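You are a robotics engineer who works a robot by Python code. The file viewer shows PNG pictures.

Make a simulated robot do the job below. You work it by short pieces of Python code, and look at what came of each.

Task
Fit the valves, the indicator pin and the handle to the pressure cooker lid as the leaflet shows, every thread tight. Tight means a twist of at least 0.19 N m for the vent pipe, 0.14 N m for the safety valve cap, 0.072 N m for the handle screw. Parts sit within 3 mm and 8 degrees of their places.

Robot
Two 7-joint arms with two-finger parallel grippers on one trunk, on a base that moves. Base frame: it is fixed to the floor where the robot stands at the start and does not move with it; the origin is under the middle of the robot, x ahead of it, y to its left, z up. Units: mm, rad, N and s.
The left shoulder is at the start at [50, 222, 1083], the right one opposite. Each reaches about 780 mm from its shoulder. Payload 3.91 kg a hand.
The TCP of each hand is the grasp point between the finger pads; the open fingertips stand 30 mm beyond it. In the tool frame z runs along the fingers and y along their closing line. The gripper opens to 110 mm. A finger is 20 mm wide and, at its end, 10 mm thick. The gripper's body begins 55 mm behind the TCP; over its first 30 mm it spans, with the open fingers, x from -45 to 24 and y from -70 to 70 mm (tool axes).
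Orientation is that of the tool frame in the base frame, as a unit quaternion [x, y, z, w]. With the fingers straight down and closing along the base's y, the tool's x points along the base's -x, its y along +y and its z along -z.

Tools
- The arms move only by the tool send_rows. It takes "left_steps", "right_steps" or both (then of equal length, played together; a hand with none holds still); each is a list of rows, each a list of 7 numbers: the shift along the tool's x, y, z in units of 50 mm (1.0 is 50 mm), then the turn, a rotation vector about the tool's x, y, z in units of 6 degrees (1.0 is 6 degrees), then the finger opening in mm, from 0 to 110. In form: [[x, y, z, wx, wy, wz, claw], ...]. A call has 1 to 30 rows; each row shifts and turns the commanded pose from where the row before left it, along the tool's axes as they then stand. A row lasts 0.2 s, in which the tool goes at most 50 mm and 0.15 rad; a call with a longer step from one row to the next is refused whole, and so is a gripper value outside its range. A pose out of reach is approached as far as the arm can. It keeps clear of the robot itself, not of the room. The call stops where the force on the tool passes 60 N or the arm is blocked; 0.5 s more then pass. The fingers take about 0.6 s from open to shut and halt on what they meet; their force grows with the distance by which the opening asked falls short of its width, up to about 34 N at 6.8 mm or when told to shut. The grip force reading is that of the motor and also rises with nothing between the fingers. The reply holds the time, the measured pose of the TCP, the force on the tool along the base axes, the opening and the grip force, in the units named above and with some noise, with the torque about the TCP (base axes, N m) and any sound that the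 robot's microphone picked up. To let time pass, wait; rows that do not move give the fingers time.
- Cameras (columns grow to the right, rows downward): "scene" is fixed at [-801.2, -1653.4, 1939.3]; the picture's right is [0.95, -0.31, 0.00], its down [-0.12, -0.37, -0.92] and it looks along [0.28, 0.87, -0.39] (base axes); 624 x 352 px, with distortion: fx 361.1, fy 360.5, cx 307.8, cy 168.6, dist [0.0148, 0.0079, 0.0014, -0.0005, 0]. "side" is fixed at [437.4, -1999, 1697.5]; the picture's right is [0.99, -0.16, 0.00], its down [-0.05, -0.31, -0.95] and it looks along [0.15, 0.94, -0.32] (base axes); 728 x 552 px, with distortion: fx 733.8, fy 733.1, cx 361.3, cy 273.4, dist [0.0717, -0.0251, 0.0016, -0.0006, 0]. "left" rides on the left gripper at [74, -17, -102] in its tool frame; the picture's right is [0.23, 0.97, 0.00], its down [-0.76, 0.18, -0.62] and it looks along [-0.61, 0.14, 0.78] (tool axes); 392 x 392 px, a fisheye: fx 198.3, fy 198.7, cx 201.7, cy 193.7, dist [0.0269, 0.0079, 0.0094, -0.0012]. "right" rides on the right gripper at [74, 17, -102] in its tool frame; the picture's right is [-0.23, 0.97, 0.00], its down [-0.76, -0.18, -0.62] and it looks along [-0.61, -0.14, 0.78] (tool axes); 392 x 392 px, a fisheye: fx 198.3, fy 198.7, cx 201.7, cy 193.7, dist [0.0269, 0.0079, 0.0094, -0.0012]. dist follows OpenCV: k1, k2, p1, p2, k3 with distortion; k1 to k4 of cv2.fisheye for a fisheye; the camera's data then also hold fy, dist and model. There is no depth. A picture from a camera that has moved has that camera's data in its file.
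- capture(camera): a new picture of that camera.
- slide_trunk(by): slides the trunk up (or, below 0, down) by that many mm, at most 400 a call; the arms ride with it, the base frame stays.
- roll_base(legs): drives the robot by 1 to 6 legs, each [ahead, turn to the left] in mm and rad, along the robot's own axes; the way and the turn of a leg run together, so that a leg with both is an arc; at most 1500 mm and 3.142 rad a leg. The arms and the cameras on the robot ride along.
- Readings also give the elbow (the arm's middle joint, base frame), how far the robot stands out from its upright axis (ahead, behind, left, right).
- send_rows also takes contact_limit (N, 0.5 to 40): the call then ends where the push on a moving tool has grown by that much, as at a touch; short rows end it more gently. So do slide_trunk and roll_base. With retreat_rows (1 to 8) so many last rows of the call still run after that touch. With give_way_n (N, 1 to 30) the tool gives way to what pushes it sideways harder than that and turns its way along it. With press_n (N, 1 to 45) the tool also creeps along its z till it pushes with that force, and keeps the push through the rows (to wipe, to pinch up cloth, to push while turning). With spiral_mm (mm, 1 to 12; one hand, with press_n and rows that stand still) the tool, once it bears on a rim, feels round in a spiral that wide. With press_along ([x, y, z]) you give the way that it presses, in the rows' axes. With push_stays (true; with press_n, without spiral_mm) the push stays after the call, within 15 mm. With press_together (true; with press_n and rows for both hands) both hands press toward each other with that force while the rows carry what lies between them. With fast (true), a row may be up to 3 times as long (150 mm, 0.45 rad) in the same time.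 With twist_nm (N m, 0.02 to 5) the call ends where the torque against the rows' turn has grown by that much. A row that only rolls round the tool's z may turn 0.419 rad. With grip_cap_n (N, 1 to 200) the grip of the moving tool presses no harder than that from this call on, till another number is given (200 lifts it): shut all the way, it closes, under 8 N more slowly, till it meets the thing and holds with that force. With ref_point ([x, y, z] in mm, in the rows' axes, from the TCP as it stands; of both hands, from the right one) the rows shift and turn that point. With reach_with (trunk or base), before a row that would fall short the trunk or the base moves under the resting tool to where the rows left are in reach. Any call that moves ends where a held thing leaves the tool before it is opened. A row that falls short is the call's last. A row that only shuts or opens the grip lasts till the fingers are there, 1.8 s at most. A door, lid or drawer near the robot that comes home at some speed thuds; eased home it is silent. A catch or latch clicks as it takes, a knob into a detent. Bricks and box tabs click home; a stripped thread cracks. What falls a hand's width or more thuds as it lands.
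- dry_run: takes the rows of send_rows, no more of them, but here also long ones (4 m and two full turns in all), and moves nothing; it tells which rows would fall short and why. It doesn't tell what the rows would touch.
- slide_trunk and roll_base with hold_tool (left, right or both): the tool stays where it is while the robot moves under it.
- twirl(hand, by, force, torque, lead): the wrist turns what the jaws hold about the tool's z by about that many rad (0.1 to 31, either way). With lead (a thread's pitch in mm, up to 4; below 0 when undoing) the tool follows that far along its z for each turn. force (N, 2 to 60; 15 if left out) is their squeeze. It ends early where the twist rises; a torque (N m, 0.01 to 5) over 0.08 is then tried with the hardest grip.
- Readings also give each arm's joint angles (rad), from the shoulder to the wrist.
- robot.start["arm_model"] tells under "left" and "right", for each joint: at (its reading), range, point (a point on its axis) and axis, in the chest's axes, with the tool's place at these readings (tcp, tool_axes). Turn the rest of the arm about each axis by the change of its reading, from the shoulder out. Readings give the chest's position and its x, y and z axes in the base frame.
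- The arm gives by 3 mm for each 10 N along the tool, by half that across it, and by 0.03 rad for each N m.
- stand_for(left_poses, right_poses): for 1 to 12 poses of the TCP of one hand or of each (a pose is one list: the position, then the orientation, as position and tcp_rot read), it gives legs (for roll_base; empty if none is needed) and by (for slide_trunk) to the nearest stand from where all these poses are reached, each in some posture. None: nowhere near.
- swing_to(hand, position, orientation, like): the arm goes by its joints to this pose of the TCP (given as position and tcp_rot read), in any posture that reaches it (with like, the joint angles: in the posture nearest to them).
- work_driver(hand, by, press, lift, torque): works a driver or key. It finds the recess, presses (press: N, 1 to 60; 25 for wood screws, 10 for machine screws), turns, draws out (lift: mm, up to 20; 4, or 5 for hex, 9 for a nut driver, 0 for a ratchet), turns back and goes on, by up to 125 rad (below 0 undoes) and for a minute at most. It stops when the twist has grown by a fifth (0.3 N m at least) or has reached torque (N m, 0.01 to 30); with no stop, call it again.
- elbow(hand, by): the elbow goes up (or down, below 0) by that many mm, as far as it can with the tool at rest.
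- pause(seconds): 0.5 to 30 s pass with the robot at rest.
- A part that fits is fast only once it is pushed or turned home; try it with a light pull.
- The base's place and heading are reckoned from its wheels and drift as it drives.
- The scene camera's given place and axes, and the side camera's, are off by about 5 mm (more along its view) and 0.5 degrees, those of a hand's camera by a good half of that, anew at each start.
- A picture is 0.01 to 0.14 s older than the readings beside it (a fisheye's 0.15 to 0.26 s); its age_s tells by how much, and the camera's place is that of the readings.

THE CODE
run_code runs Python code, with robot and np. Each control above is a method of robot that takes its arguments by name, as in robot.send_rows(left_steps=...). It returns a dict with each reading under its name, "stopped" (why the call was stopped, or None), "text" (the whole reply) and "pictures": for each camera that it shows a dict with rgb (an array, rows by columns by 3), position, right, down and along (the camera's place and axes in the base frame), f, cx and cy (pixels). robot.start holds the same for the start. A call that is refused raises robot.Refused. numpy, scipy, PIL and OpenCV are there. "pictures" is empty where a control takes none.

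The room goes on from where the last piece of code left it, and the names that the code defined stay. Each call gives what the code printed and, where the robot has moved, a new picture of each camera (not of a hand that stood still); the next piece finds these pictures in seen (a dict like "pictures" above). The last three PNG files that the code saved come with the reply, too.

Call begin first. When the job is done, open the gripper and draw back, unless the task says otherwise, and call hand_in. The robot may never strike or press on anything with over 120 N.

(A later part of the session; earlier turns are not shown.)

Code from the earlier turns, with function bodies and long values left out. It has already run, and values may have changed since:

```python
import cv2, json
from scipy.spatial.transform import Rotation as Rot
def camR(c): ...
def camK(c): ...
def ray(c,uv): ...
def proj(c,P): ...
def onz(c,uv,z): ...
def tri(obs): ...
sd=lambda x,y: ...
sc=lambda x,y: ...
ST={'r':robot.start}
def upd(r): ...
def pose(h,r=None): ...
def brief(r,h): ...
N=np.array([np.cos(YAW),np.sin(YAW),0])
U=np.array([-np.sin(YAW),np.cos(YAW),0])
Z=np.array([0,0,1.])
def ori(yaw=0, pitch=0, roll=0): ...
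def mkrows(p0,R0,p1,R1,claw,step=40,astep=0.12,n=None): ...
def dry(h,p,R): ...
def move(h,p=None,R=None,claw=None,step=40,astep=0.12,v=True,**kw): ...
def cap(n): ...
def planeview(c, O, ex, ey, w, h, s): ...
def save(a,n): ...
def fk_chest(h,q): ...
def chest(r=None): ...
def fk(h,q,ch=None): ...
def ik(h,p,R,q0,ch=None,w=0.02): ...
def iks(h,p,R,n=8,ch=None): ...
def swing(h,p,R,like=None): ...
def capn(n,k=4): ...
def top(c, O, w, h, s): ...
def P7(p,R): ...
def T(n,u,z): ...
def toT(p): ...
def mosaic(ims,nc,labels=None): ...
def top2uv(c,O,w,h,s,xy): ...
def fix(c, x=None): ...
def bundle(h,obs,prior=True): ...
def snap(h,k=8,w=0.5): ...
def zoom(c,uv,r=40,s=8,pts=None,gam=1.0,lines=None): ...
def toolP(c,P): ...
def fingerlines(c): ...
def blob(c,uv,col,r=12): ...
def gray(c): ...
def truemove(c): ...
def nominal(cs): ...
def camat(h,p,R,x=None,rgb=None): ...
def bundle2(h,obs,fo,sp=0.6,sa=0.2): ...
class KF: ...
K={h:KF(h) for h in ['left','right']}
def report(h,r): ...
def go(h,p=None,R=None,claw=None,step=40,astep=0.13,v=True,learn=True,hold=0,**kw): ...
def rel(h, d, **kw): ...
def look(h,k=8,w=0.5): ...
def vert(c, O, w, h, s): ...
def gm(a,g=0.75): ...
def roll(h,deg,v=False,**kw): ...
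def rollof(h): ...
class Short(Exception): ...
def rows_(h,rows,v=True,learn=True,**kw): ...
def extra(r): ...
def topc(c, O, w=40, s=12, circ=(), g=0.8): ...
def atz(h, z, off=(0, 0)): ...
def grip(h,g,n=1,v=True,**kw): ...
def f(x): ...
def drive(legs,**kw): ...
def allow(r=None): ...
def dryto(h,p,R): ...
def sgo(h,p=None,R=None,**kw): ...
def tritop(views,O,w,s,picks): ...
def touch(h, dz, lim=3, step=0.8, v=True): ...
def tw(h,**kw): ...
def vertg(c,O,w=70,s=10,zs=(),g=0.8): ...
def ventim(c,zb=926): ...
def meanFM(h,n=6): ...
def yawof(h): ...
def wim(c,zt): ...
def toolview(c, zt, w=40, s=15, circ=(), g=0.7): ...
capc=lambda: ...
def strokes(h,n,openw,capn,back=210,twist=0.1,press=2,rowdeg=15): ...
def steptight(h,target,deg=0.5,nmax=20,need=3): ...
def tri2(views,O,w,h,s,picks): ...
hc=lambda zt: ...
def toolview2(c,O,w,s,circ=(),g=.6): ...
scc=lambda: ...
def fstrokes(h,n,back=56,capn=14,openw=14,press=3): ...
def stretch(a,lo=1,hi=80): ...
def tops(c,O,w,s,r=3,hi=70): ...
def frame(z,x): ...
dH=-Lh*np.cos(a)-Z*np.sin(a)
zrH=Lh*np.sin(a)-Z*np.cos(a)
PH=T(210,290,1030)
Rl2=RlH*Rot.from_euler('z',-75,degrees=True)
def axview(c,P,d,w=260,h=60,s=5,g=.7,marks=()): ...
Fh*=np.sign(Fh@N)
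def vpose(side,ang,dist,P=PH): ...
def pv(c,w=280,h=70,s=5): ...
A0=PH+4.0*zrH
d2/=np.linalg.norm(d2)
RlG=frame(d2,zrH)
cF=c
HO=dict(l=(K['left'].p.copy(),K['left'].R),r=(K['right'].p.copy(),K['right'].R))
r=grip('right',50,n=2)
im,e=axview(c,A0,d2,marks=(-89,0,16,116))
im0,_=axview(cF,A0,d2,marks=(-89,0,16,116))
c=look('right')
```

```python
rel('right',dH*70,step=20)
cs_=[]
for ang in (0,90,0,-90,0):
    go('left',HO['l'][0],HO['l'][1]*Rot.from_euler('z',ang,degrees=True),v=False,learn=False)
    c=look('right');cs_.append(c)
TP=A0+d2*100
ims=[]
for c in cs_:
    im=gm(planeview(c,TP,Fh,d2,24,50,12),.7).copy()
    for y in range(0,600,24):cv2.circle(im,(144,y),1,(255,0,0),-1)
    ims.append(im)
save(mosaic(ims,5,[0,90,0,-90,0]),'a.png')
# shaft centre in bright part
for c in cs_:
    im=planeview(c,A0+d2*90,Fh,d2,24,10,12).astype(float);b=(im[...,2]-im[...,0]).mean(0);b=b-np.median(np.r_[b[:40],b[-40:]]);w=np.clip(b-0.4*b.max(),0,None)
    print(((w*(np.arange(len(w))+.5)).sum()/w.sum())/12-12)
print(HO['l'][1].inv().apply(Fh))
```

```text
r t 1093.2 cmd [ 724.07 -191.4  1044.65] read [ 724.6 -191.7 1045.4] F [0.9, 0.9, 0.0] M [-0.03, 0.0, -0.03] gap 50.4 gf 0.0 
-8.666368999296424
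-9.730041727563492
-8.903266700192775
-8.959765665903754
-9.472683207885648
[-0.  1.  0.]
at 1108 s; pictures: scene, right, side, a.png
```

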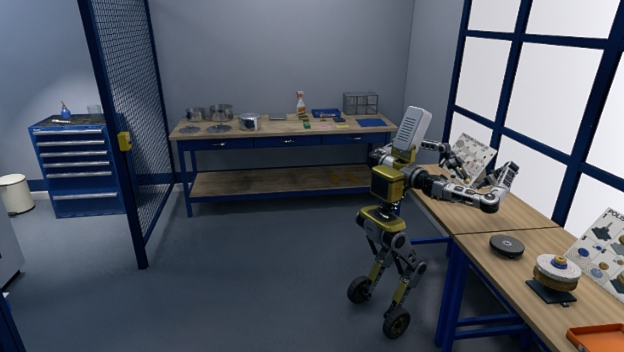

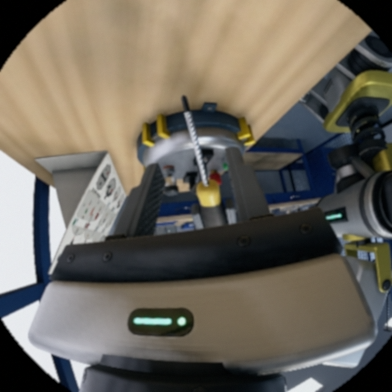

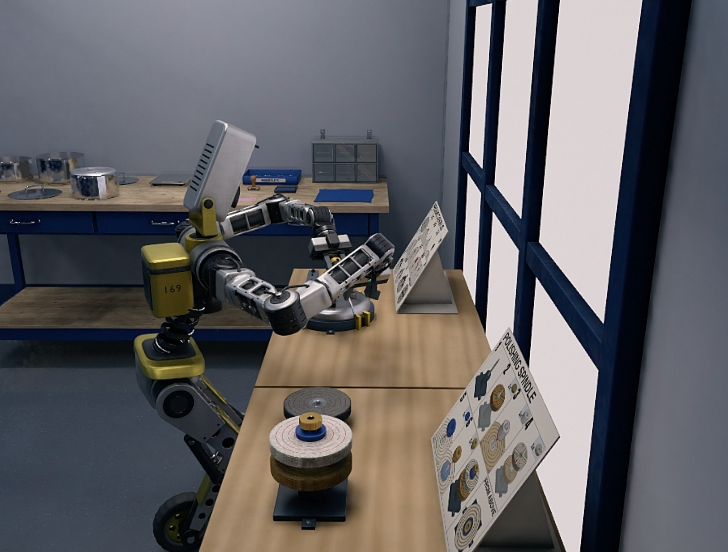

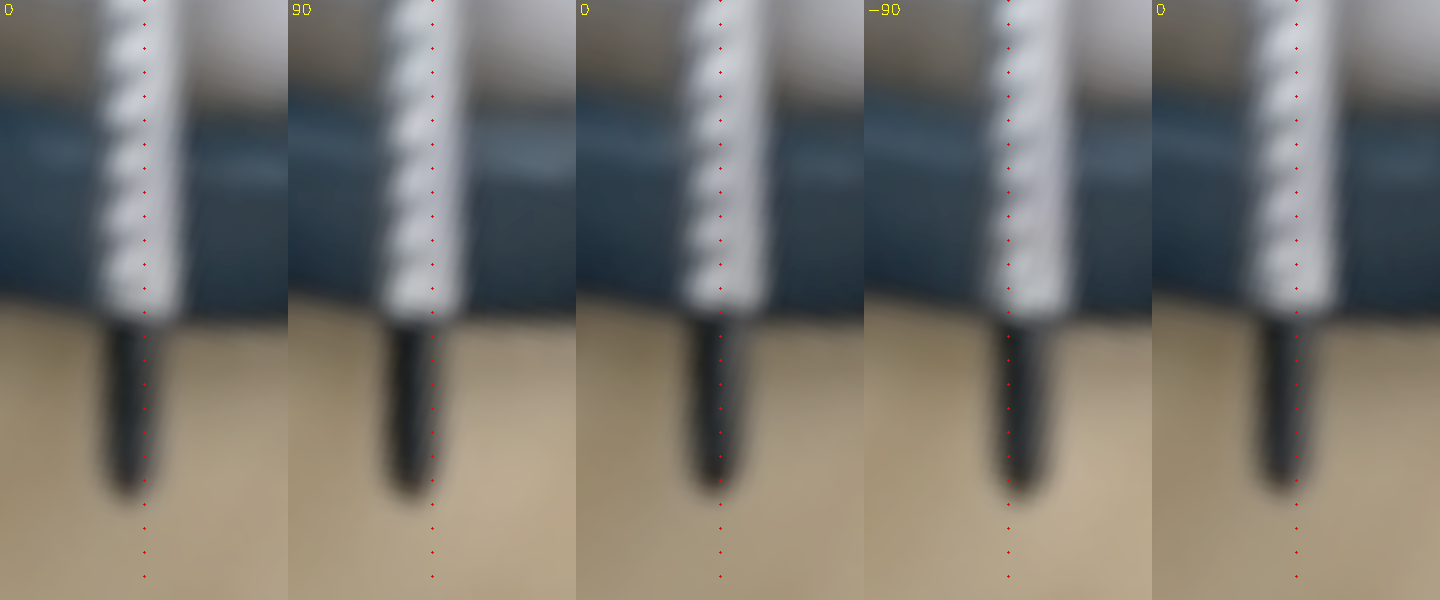

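```python
TIP=np.array([-1.3,-0.5,168.7])
sgo('right',K['right'].p-zrH*40-U*20)
r=upd(robot.slide_trunk(by=140))
for h in K:K[h].reset()
print(r['text'])
q0=np.array(r['left_joint angles'])
for nm,(n_,u_) in dict(R=(167.6,402.9),L=(166,551)).items():
    for yw in (-90,-45,0,45,90):
        for z in (1108,1170):
            q=ik('left',T(n_,u_,z),ori(yw),q0);print(nm,yw,z,q[0],round(q[1],1),round(q[3],2),q[4])
```

```text
r t 1108.9 cmd [ 727.75 -236.3  1075.77] read [ 728.6 -236.8 1076.5] F [0.2, 1.0, 1.0] M [-0.04, -0.01, 0.01] gap 50.4 gf 0.0 
time: 1111.1
left_position: [688.7, -48.5, 1198.7]
left_tcp_rot: [0.549, 0.711, -0.269, 0.347]
left_force: [1.0, 0.4, -0.3]
left_moment: [0.03, 0.02, 0.0]
left_finger_gap: 32.5
left_gripper_force: 32.3
left_joint angles: [1.749, 0.19, -1.478, 1.696, 1.815, -0.763, -0.065]
left_elbow: [547.6, 364.0, 1279.5]
right_position: [727.4, -236.7, 1214.7]
right_tcp_rot: [0.744, -0.574, -0.27, -0.209]
right_force: [-0.1, 0.0, 0.7]
right_moment: [0.05, 0.02, 0.01]
right_finger_gap: 50.4
right_gripper_force: 0.0
right_joint angles: [1.578, 1.442, -1.129, 1.611, 2.299, -1.805, -1.154]
right_elbow: [517.2, -444.4, 1236.2]
trunk travel left (down, up): [-470.0, 13.0]
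robot x, y, heading: [277.8, 26.5, 0.257]
stands out: [430.0, 293.0, 309.0, 572.0]
chest position: [281.1, 28.7, 1226.6]
chest axes: [[0.9679, 0.2513, -0.0002], [-0.2513, 0.9679, 0.0001], [0.0002, 0.0, 1.0]]
R -90 1108 [ 1.85 -0.06 -1.65  1.43  1.86 -1.52 -0.54] 0.0 0.34 [ 558.69  290.54 1307.55]
R -90 1170 [ 1.99 -0.07 -1.62  1.35  1.99 -1.59 -0.59] 0.0 0.33 [ 545.65  284.07 1345.83]
R -45 1108 [ 1.85 -0.06 -1.65  1.43  1.86 -1.52  0.25] 0.0 0.34 [ 558.69  290.53 1307.55]
R -45 1170 [ 1.99 -0.07 -1.62  1.35  1.99 -1.59  0.2 ] 0.0 0.33 [ 545.65  284.06 1345.84]
R 0 1108 [ 1.85 -0.06 -1.65  1.43  1.86 -1.52  1.03] 0.0 0.34 [ 558.66  290.5  1307.68]
R 0 1170 [ 1.99 -0.07 -1.62  1.35  1.99 -1.59  0.98] 0.0 0.33 [ 545.61  284.03 1345.93]
R 45 1108 [ 1.86 -0.06 -1.66  1.43  1.87 -1.51  1.82] 0.0 0.34 [ 558.12  290.16 1309.66]
R 45 1170 [ 2.   -0.07 -1.63  1.35  2.   -1.58  1.76] 0.0 0.33 [ 544.81  283.7  1347.8 ]
R 90 1108 [ 1.91 -0.07 -1.71  1.43  1.93 -1.46  2.59] 0.0 0.33 [ 554.54  287.67 1321.93]
R 90 1170 [ 2.04 -0.08 -1.68  1.35  2.06 -1.54  2.53] 0.0 0.32 [ 539.78  281.33 1358.96]
L -90 1108 [ 1.86  0.32 -1.71  1.57  1.85 -1.52 -0.78] 0.0 0.48 [ 522.82  399.6  1306.32]
L -90 1170 [ 1.99  0.3  -1.7   1.5   1.97 -1.6  -0.83] 0.0 0.41 [ 512.93  390.92 1343.23]
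L -45 1108 [ 1.86  0.32 -1.71  1.57  1.85 -1.52  0.  ] 0.0 0.48 [ 522.82  399.6  1306.34]
L -45 1170 [ 1.99  0.3  -1.7   1.5   1.97 -1.6  -0.05] 0.0 0.41 [ 512.91  390.9  1343.28]
L 0 1108 [ 1.86  0.32 -1.71  1.57  1.85 -1.52  0.79] 0.0 0.48 [ 522.82  399.58 1306.38]
L 0 1170 [ 1.99  0.3  -1.7   1.5   1.97 -1.6   0.74] 0.0 0.41 [ 512.91  390.89 1343.3 ]
L 45 1108 [ 1.87  0.32 -1.72  1.57  1.85 -1.52  1.57] 0.0 0.49 [ 522.61  399.35 1307.42]
L 45 1170 [ 2.    0.3  -1.71  1.5   1.98 -1.6   1.52] 0.0 0.41 [ 512.56  390.64 1344.31]
L 90 1108 [ 1.9   0.32 -1.76  1.57  1.88 -1.49  2.35] 0.0 0.52 [ 520.99  397.59 1315.13]
L 90 1170 [ 2.03  0.3  -1.75  1.5   2.01 -1.57  2.3 ] 0.0 0.44 [ 509.84  388.64 1351.81]
at 1111 s; pictures: scene, right, left, side
```

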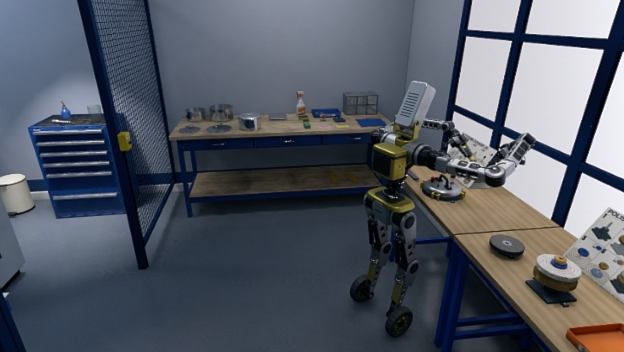

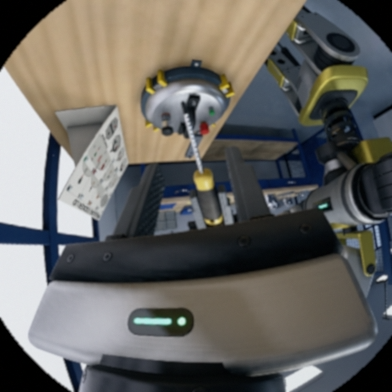

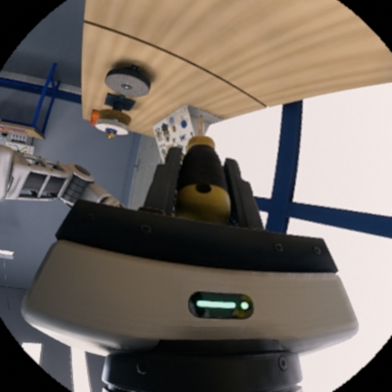

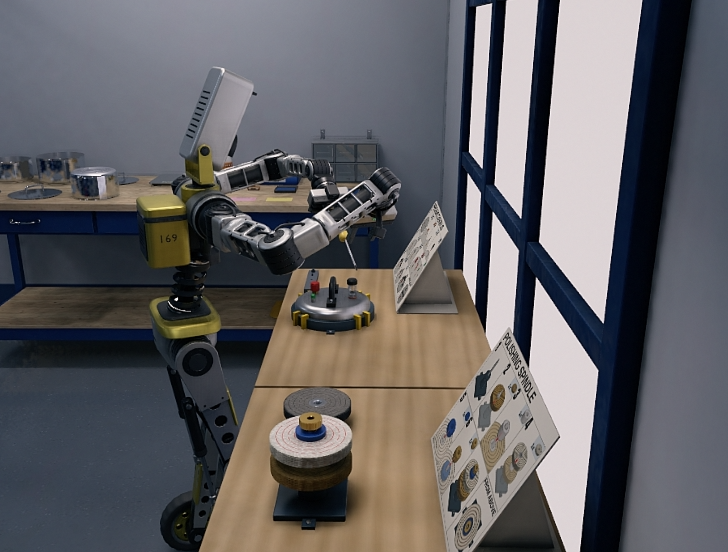

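```python
def tipto(P,R,**kw): return sgo('left',np.array(P)-R.apply(TIP),R,**kw)
RL=ori(-60)
tipto(T(167.6,402.9,1005),RL,astep=0.08,step=25)
print(ST['r']['left_joint angles'],ST['r']['left_elbow'])
def obs(P,az,pit,dist,z):
    L_=Rot.from_euler('z',az,degrees=True).apply(U);a=np.radians(pit)
    R=frame(L_*np.sin(a)-Z*np.cos(a),-L_*np.cos(a)-Z*np.sin(a))
    p=np.array(P)-L_*dist-R.apply([0,17,0]);p[2]=z
    return p,R
q0=np.array(ST['r']['right_joint angles'])
for az in (0,-30,-60):
    for pit in (45,60):
        p,R=obs(T(167.6,402.9,939),az,pit,65,995);q=ik('right',p,R,q0);print(az,pit,toT(p),q[0],round(q[1],1),round(q[3],2),q[4],toT(p+R.apply([74,17,-102])))
```

```text
l t 1114.0 cmd [ 676.31   28.52 1173.86] read [ 675.6   28.3 1174.1] F [-0.1, -0.6, -1.1] M [-0.03, 0.02, -0.02] gap 32.5 gf 32.1 
[2.021, -0.061, -1.641, 1.368, 2.025, -1.567, -0.068] [543.6, 287.1, 1354.2]
0 45 [184.6 337.9 995. ] [ 0.5   1.23 -0.77  2.25  1.44 -0.82 -0.36] 0.0 0.27 [ 518.57 -424.47 1136.19] [ 167.6   213.45 1014.8 ]
0 60 [184.6 337.9 995. ] [ 0.05  1.17 -0.39  2.2   1.68 -0.64 -0.74] 0.0 0.31 [ 476.95 -430.09 1105.43] [167.6  212.57 981.91]
-30 45 [149.82 338.11 995.  ] [ 0.61  1.23 -1.06  2.5   0.61 -0.91  0.73] 13.0 0.01 [ 526.67 -420.45 1137.46] [  72.87  238.83 1014.8 ]
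-30 60 [149.82 338.11 995.  ] [ 0.49  1.33 -1.19  2.5  -0.08 -0.59  1.17] 9.9 0.01 [ 502.67 -437.61 1152.99] [ 72.43 238.07 981.91]
-60 45 [119.81 355.68 995.  ] [ 0.34  0.51 -0.99  2.5  -0.1  -1.86  0.98] 27.0 0.01 [ 513.68 -276.75  978.44] [   3.53  308.17 1014.8 ]
-60 60 [119.81 355.68 995.  ] [ 0.02  0.59 -1.01  2.5   2.51  1.45 -2.13] 22.7 0.01 [ 437.52 -315.39  969.86] [  2.77 307.73 981.91]
at 1114 s; pictures: scene, left, side
```

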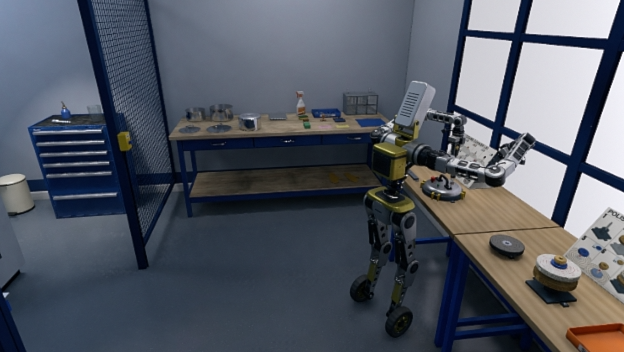

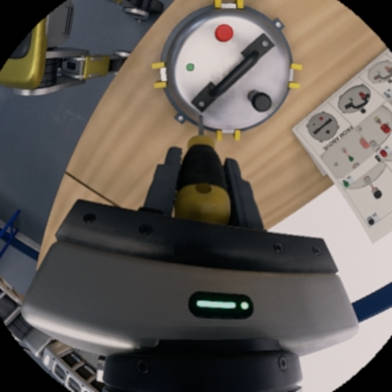

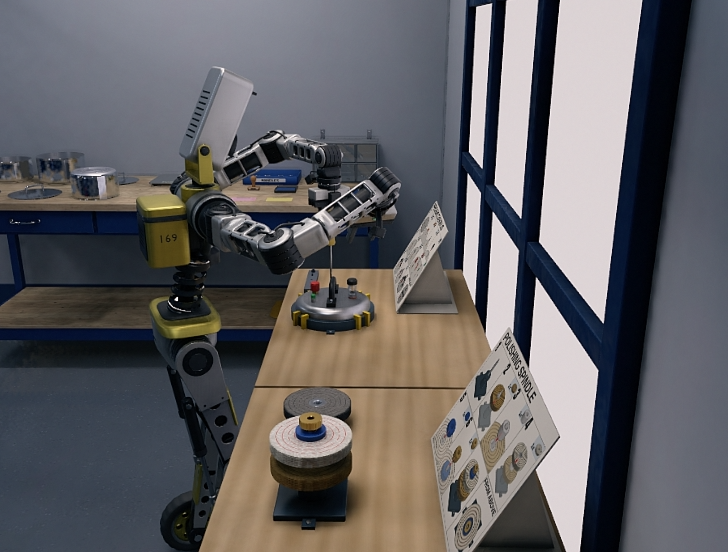

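```python
SR=T(167.6,402.9,939)
p,R=obs(SR,5,55,72,995)
sgo('right',p-U*90+Z*20,R,claw=100,step=30)
sgo('right',p,R,step=15,contact_limit=5)
print(ST['r']['right_joint angles'],ST['r']['right_elbow'])
RL=ori(0)
tipto(SR+Z*66,RL)
tipto(SR+Z*12,RL,step=6,contact_limit=4)
def both(S,w=50,s=14):
    cl=look('left');cr=look('right')
    tp=K['left'].p+K['left'].R.apply(TIP)
    a=topc(cl,S,w=w,s=s,circ=[(S,4.5),(tp,1.5)],g=.6)
    b=vertg(cr,S,w=w,s=s,zs=[(S[2],4.5)],g=.6)
    return cl,cr,mosaic([a,b],2)
cl,cr,im=both(SR);save(im,'a.png')
```

```text
r t 1116.0 cmd [ 669.62 -134.54 1016.39] read [ 669.2 -135.  1017.2] F [0.0, 0.3, -0.5] M [-0.02, 0.01, -0.01] gap 100.2 gf 0.1 
r t 1120.2 cmd [688.63 -46.09 994.84] read [689.8 -46.3 994.8] F [-0.1, 0.1, -0.8] M [-0.02, 0.03, -0.02] gap 100.2 gf 0.0 
[1.269, 1.363, -1.702, 2.15, 2.056, -0.449, -0.958] [533.6, -433.4, 1202.4]
l t 1122.4 cmd [ 675.54   27.84 1173.25] read [ 675.1   27.4 1172.5] F [-0.2, 0.2, -1.4] M [0.03, 0.01, 0.02] gap 32.5 gf 31.8 
l t 1124.9 cmd [ 675.95   27.5  1119.71] read [ 676.2   26.2 1119.8] F [-0.8, -0.1, -1.4] M [-0.01, -0.02, -0.01] gap 32.5 gf 31.9
at 1126 s; pictures: scene, right, left, side, a.png
```

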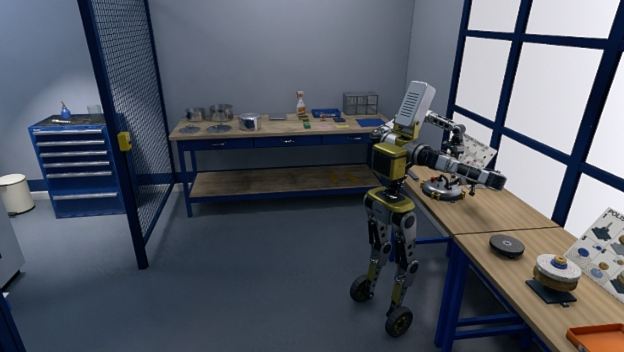

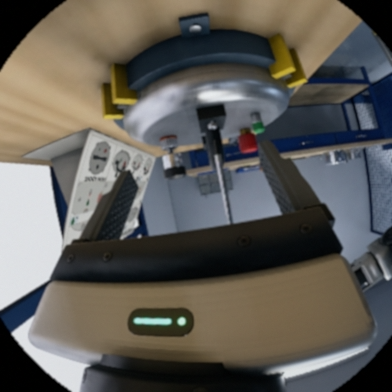

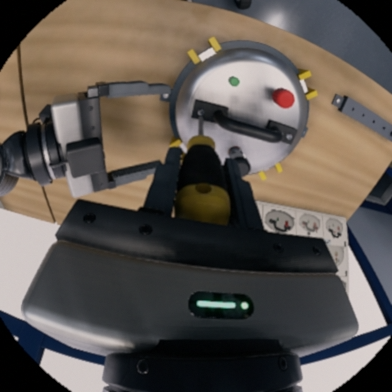

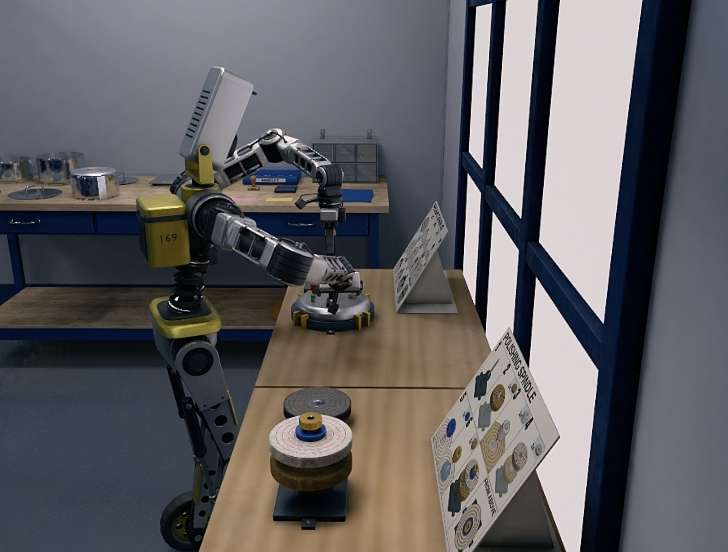

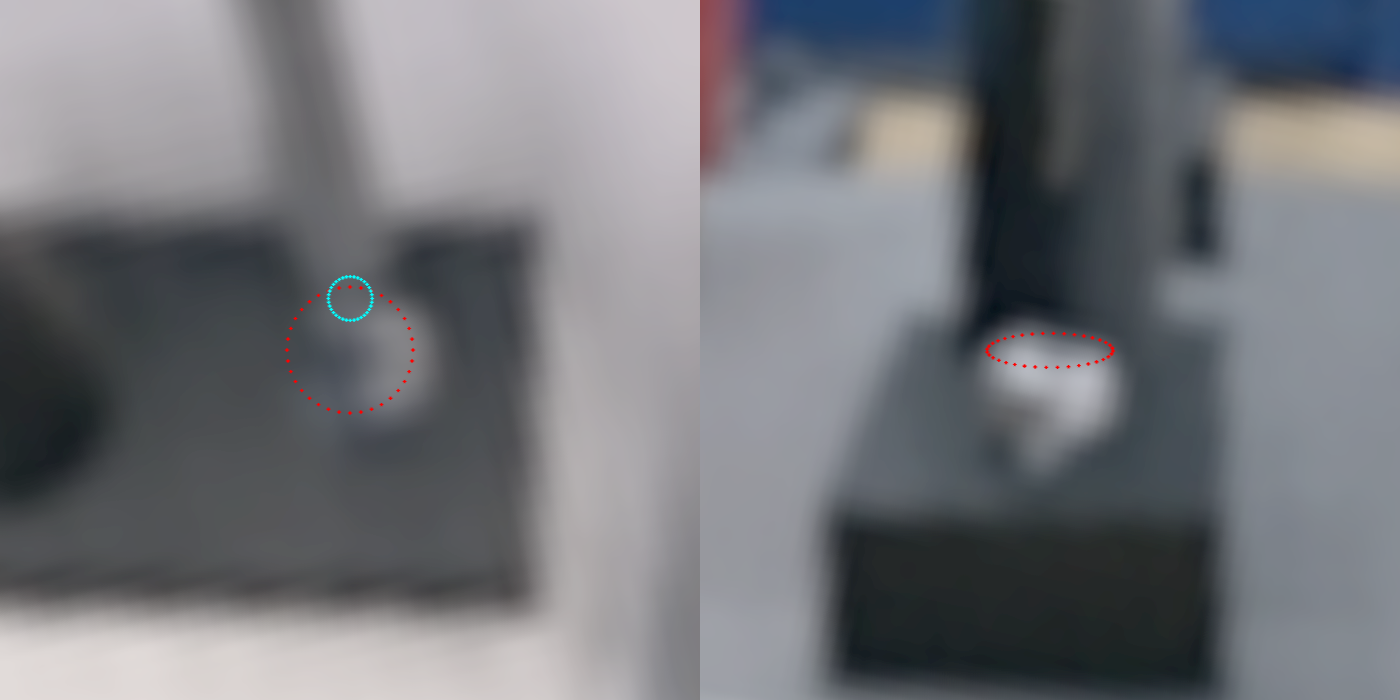

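```python
p,R=obs(SR,27,57,66,990)
sgo('right',p,R,step=10,astep=0.06,contact_limit=5)
print(ST['r']['right_joint angles'],ST['r']['right_elbow'])
cl,cr,im=both(SR);save(im,'a.png')
def stretch(a):
    a=a.astype(float);lo,hi=np.percentile(a,[1,99]);return (255*np.clip((a-lo)/(hi-lo),0,1)**.7).astype(np.uint8)
save(mosaic([stretch(top(cl,SR,30,30,22)),stretch(vert(cr,SR+Z*10,45,45,14))],2),'b.png')
```

```text
r t 1127.8 cmd [712.78 -31.19 989.73] read [713.6 -31.6 989.2] F [-0.2, 0.0, 0.3] M [0.03, 0.01, 0.03] gap 100.2 gf 0.0 
[1.196, 1.14, -1.55, 1.801, 2.379, -0.876, -1.45] [579.0, -393.5, 1174.7]
at 1129 s; pictures: scene, right, side, a.png, b.png
```

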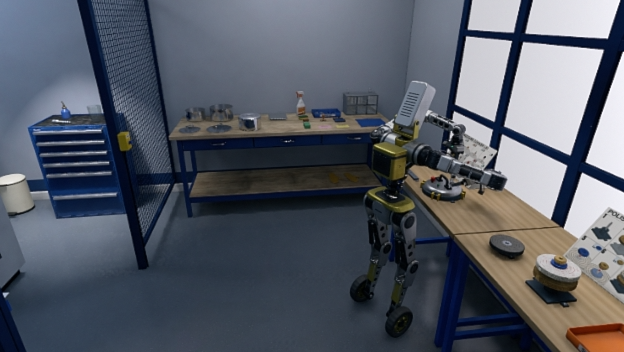

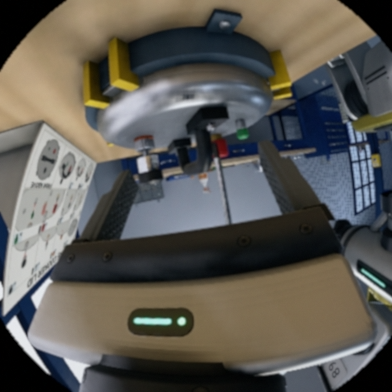

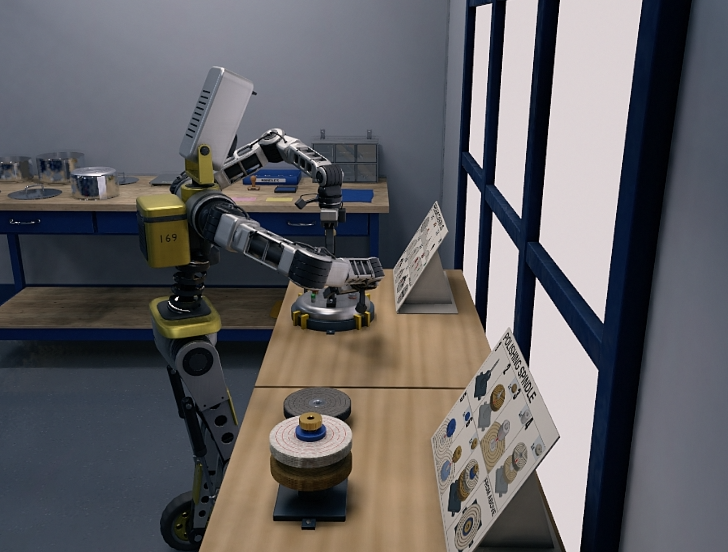

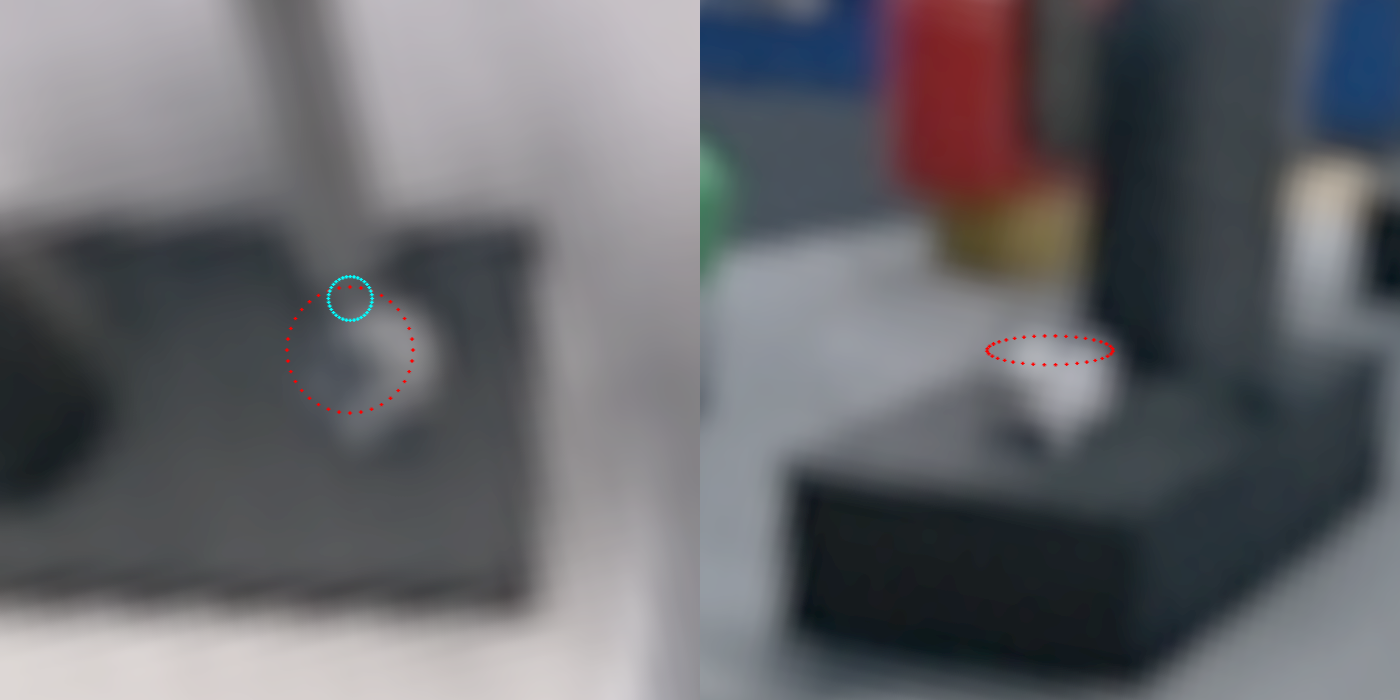

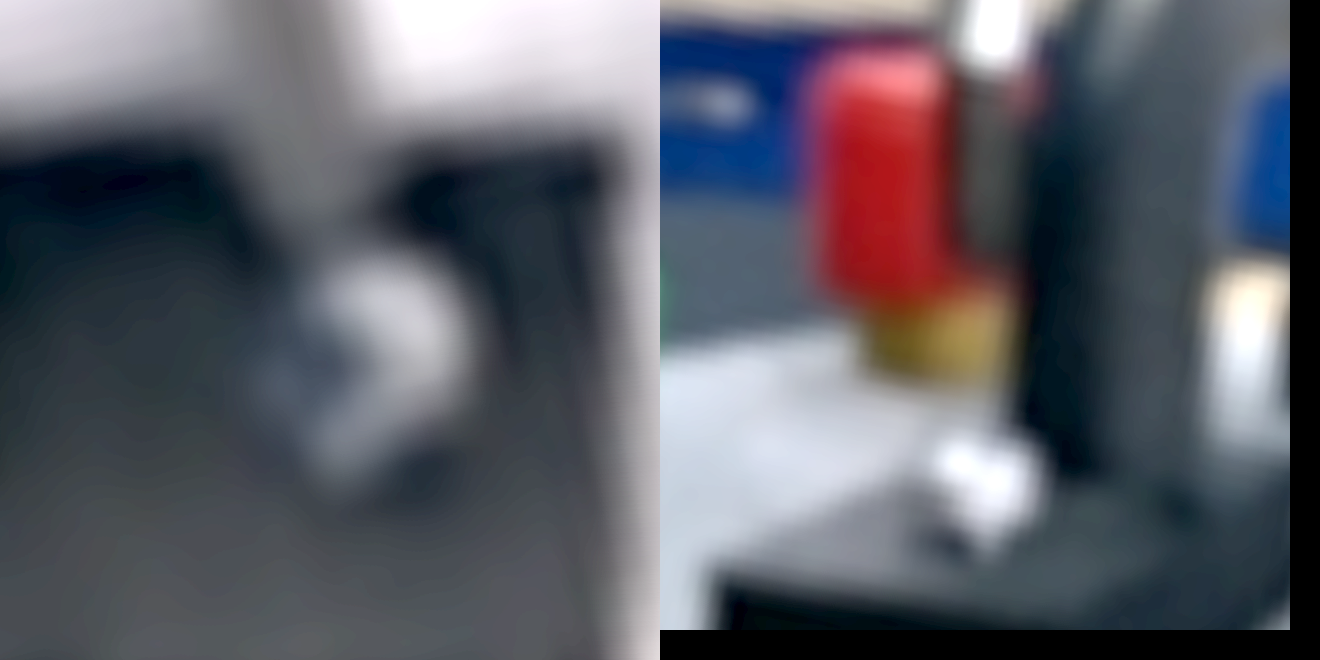

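```python
rel('left',-0.6*N-0.7*U-6*Z,step=3,contact_limit=4)
cl,cr,im=both(SR);cr0=cr
START_R=(K['left'].p.copy(),K['left'].R)
r=upd(robot.work_driver(hand='left',by=12.5,press=10,lift=4,torque=0.09));K['left'].reset()
print(r['text'])
cl,cr,im=both(SR)
save(mosaic([stretch(vert(cr0,SR+Z*5,45,45,14)),stretch(vert(cr,SR+Z*5,45,45,14))],2),'b.png')
print('tip',toT(K['left'].p+K['left'].R.apply(TIP)),'yaw',yawof('left'),'axis',K['left'].R.apply([0,0,1]))
```

```text
l t 1129.7 cmd [ 675.24   26.92 1113.71] read [ 675.9   25.8 1114.7] F [-0.2, -0.5, -0.2] M [0.03, 0.0, -0.01] gap 32.5 gf 32.5 
time: 1184.2
left_position: [676.4, 27.9, 1104.7]
left_tcp_rot: [1.0, 0.007, 0.005, 0.002]
left_force: [-0.8, 0.5, -0.6]
left_moment: [0.01, -0.01, 0.01]
left_finger_gap: 32.5
left_gripper_force: 32.3
left_joint angles: [1.583, -0.068, -1.36, 1.45, 1.55, -1.775, -1.866]
left_elbow: [572.4, 290.4, 1232.9]
right_position: [713.4, -31.8, 989.5]
right_tcp_rot: [0.706, -0.525, -0.38, -0.286]
right_force: [0.4, -0.1, 0.3]
right_moment: [-0.01, -0.02, 0.0]
right_finger_gap: 100.2
right_gripper_force: 0.0
right_joint angles: [1.197, 1.141, -1.55, 1.803, 2.377, -0.874, -1.447]
right_elbow: [579.0, -393.5, 1174.7]
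trunk travel left (down, up): [-472.0, 10.0]
robot x, y, heading: [277.8, 26.5, 0.257]
stands out: [482.0, 293.0, 293.0, 547.0]
chest position: [281.2, 27.6, 1228.1]
chest axes: [[0.9679, 0.2513, 0.0], [-0.2513, 0.9679, 0.0], [0.0, 0.0, 1.0]]
turned: 12.479
tip [167.31 403.19 935.99] yaw -168.99805833048242 axis [ 0.01 -0.   -1.  ]
at 1185 s; pictures: scene, left, side, b.png
```

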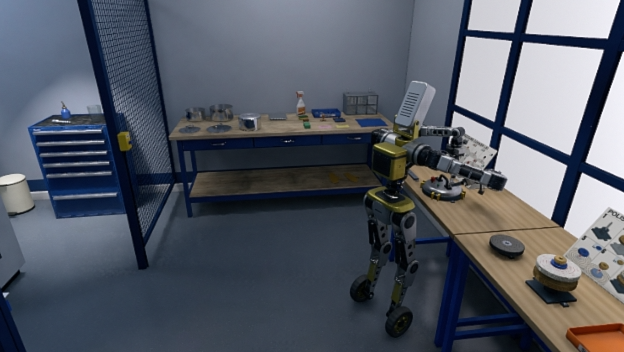

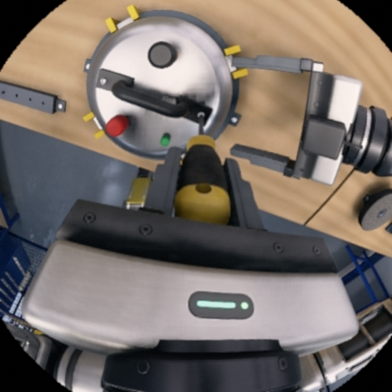

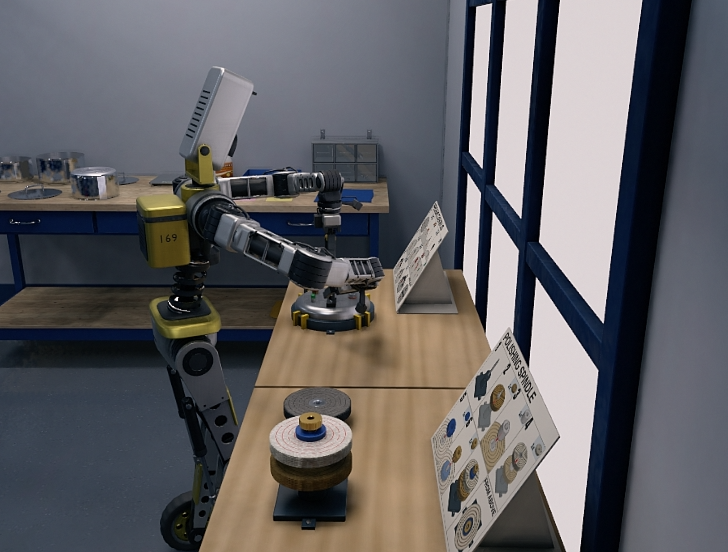

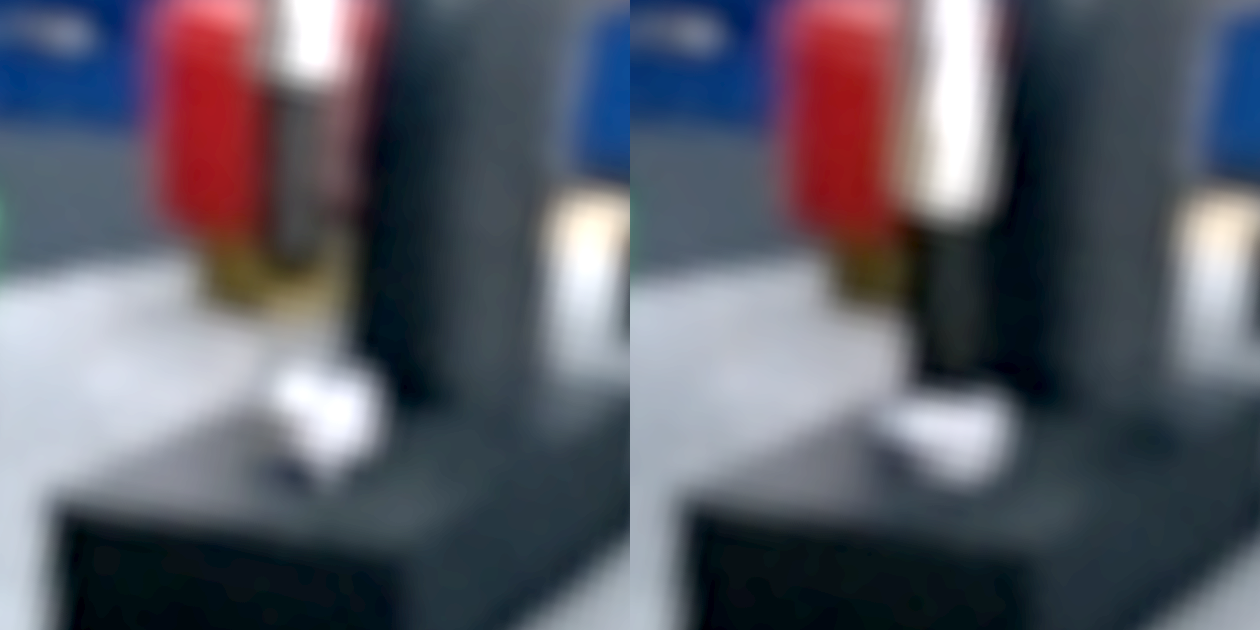

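```python
h='left'
def tipnow(): return K[h].p+K[h].R.apply(TIP)
def tiprows(deg,per=8.0):
    n=max(1,int(np.ceil(abs(deg)/per)));a=deg/n
    d=TIP-Rot.from_euler('z',a,degrees=True).apply(TIP)
    return [[d[0]/50,d[1]/50,0,0,0,a/6,0]]*n
def prs(rows,F=8,**kw):
    # press rows, keeping the dead-reckoned xy and orientation
    import copy
    k0=copy.deepcopy(K[h]);k0.predict(rows)
    r=rows_(h,rows,v=False,press_n=F,**kw)
    if not r['stopped']:
        z=K[h].p[2];K[h].p=k0.p.copy();K[h].p[2]=z;K[h].R=k0.R;K[h].P=k0.P;K[h].P[2,2]=0.4
    return r
def st(r,tag=''):
    p,R=pose(h,r);print(tag,'t',r['time'],'tip',toT(p+R.apply(TIP)),'yaw %.1f'%yawof(h),'j7',r[h+'_joint angles'][6],'F',r.get(h+'_mean force',r[h+'_force']),'M',r[h+'_moment'],'gap',r[h+'_finger_gap'],extra(r))
def rv(S,w=40,s=9): return stretch(vert(look('right',k=6),S+Z*3,w,w,s))
for i in range(4): rows_(h,[[0,0,0,0,0,0,0]],v=False)
ims=[rv(SR)]
r=prs([[0,0,0,0,0,0,0]]*6);st(r,'press');ims.append(rv(SR))
r=prs(tiprows(32,4),twist_nm=0.07);st(r,'turn');ims.append(rv(SR))
save(mosaic(ims,3),'a.png')
```

```text
press t 1188.3 tip [166.64 402.56 934.5 ] yaw -169.0 j7 -1.864 F [-0.21, 0.0, 6.35] M [0.06, 0.01, 0.0] gap 32.5 
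turn t 1191.1 tip [166.29 402.88 934.4 ] yaw 159.1 j7 -2.428 F [-0.9, -0.1, 6.9] M [0.05, 0.01, -0.04] gap 32.5
at 1192 s; pictures: scene, left, side, a.png
```

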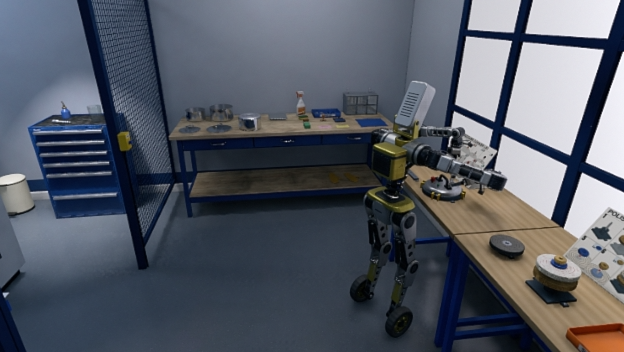

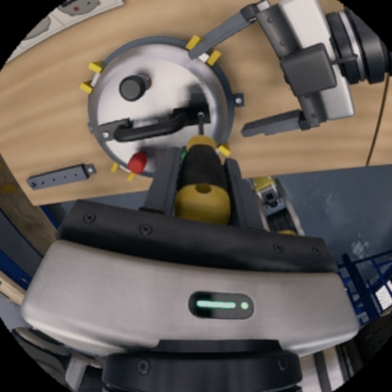

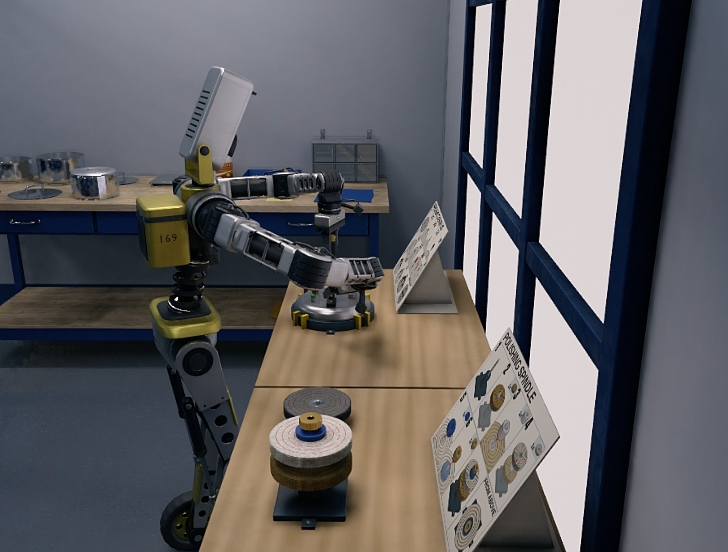

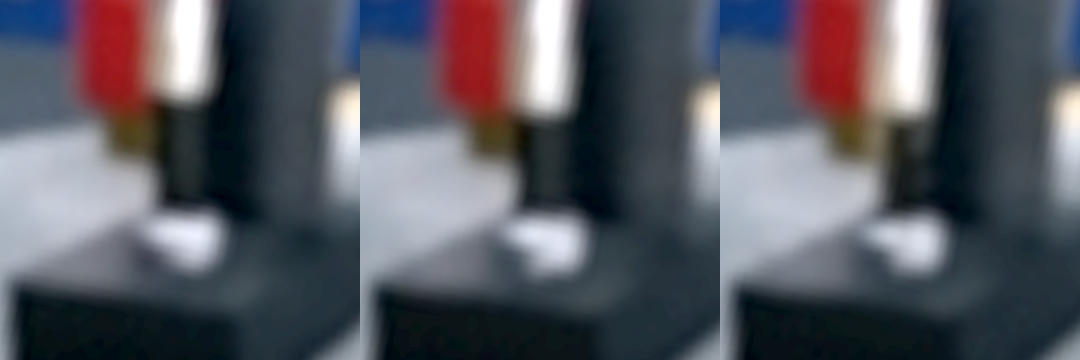

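```python
def shoulder(S,c=None):
    c=c or look('right',k=6)
    im=vert(c,S+Z*12,8,30,10).astype(float).mean(2)[:,22:58].mean(1)
    g=np.gradient(cv2.GaussianBlur(im[:,None],(0,0),5)[:,0]);g[230:]=0
    i=int(np.argmin(g));lo=max(0,i-12);w=np.clip(-g[lo:i+13]+0.5*g[i],0,None)
    return S[2]+12+15-(lo+(w*np.arange(len(w))).sum()/w.sum()+.5)/10
def back(deg=272,lift=8.0):
    rel(h,[0,0,lift],step=4,v=False)
    rows=tiprows(-deg,8.4)
    while rows: rows_(h,rows[:30],v=False,learn=False);rows=rows[30:]
    rel(h,[0,0,-(lift-3)],step=2,v=False)
print('shoulder',shoulder(SR))
back();st(ST['r'],'back');ims=[rv(SR)];print('shoulder',shoulder(SR))
r=prs([[0,0,0,0,0,0,0]]*8);st(r,'press');ims.append(rv(SR));print('shoulder',shoulder(SR))
r=prs(tiprows(20,4),twist_nm=0.07);st(r,'turn');ims.append(rv(SR));print('shoulder',shoulder(SR))
save(mosaic(ims,3),'a.png')
```

```text
shoulder 949.4598880022619
back t 1201.6 tip [168.47 403.9  934.43] yaw 70.8 j7 2.328 F [0.8, -0.6, 0.6] M [-0.09, -0.16, -0.04] gap 32.5 
shoulder 949.7751897311243
press t 1204.4 tip [168.54 403.74 934.42] yaw 70.9 j7 2.323 F [0.48, -0.42, 6.31] M [-0.09, -0.05, -0.01] gap 32.5 
shoulder 949.6256560756184
turn t 1206.9 tip [167.56 403.83 934.32] yaw 51.1 j7 1.977 F [0.3, 0.0, 6.5] M [-0.09, -0.12, 0.0] gap 32.5 
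shoulder 949.5734386538285
at 1208 s; pictures: scene, left, side, a.png
```

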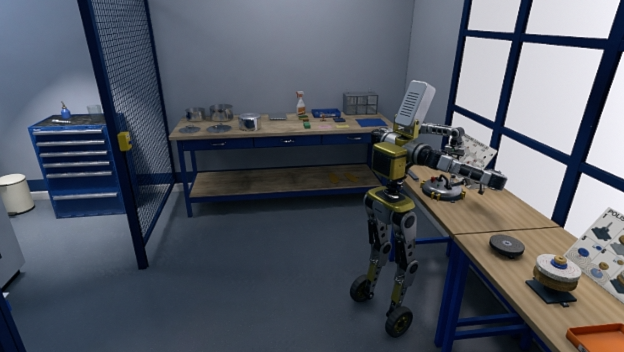

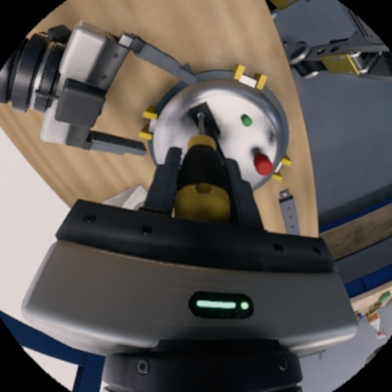

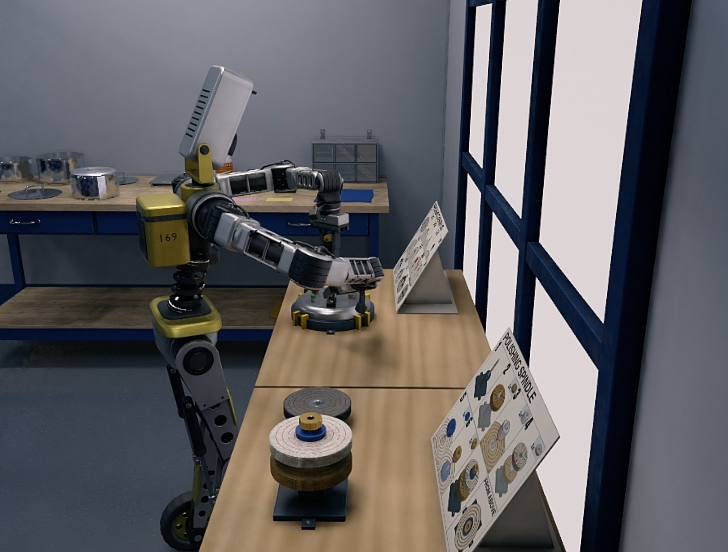

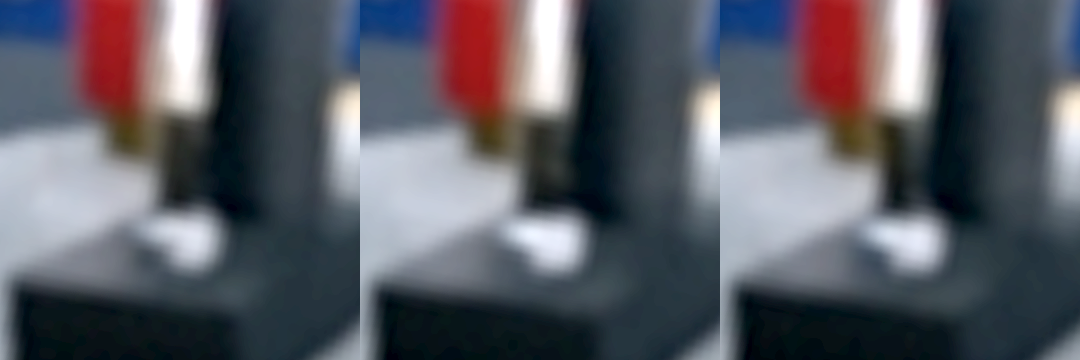

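```python
def fwd(S,deg,per=6,tw_=0.06):
    rows=tiprows(deg,per)
    while rows:
        r=prs(rows[:22],twist_nm=tw_);rows=rows[22:]
        if r['stopped']:break
    st(r,'turn');print('   shoulder %.2f'%shoulder(S));return r
ims=[]
r=fwd(SR,252);ims.append(rv(SR))
for i in range(2):
    if r['stopped']:break
    back(272,9);r=prs([[0,0,0,0,0,0,0]]*8);st(r,'press');print('   shoulder %.2f'%shoulder(SR))
    r=fwd(SR,272);ims.append(rv(SR))
save(mosaic(ims,3),'a.png')
```

```text
turn t 1217.1 tip [166.34 403.38 933.89] yaw 159.1 j7 -2.423 F [0.6, -0.4, 8.1] M [-0.01, -0.08, -0.02] gap 32.4 
   shoulder 948.86
press t 1229.3 tip [168.19 403.69 933.62] yaw 70.8 j7 2.325 F [0.88, 0.45, 6.13] M [0.03, -0.16, -0.05] gap 32.4 
   shoulder 948.88
turn t 1237.5 tip [166.96 402.45 934.41] yaw -96.3 j7 -0.588 F [0.3, -1.0, -0.2] M [0.03, -0.02, 0.0] gap 32.4 stopped in row 7 (left hand): the torque grew by the amount asked; the commanded pose is now the measured one
   shoulder 948.76
at 1239 s; pictures: scene, left, side, a.png
```

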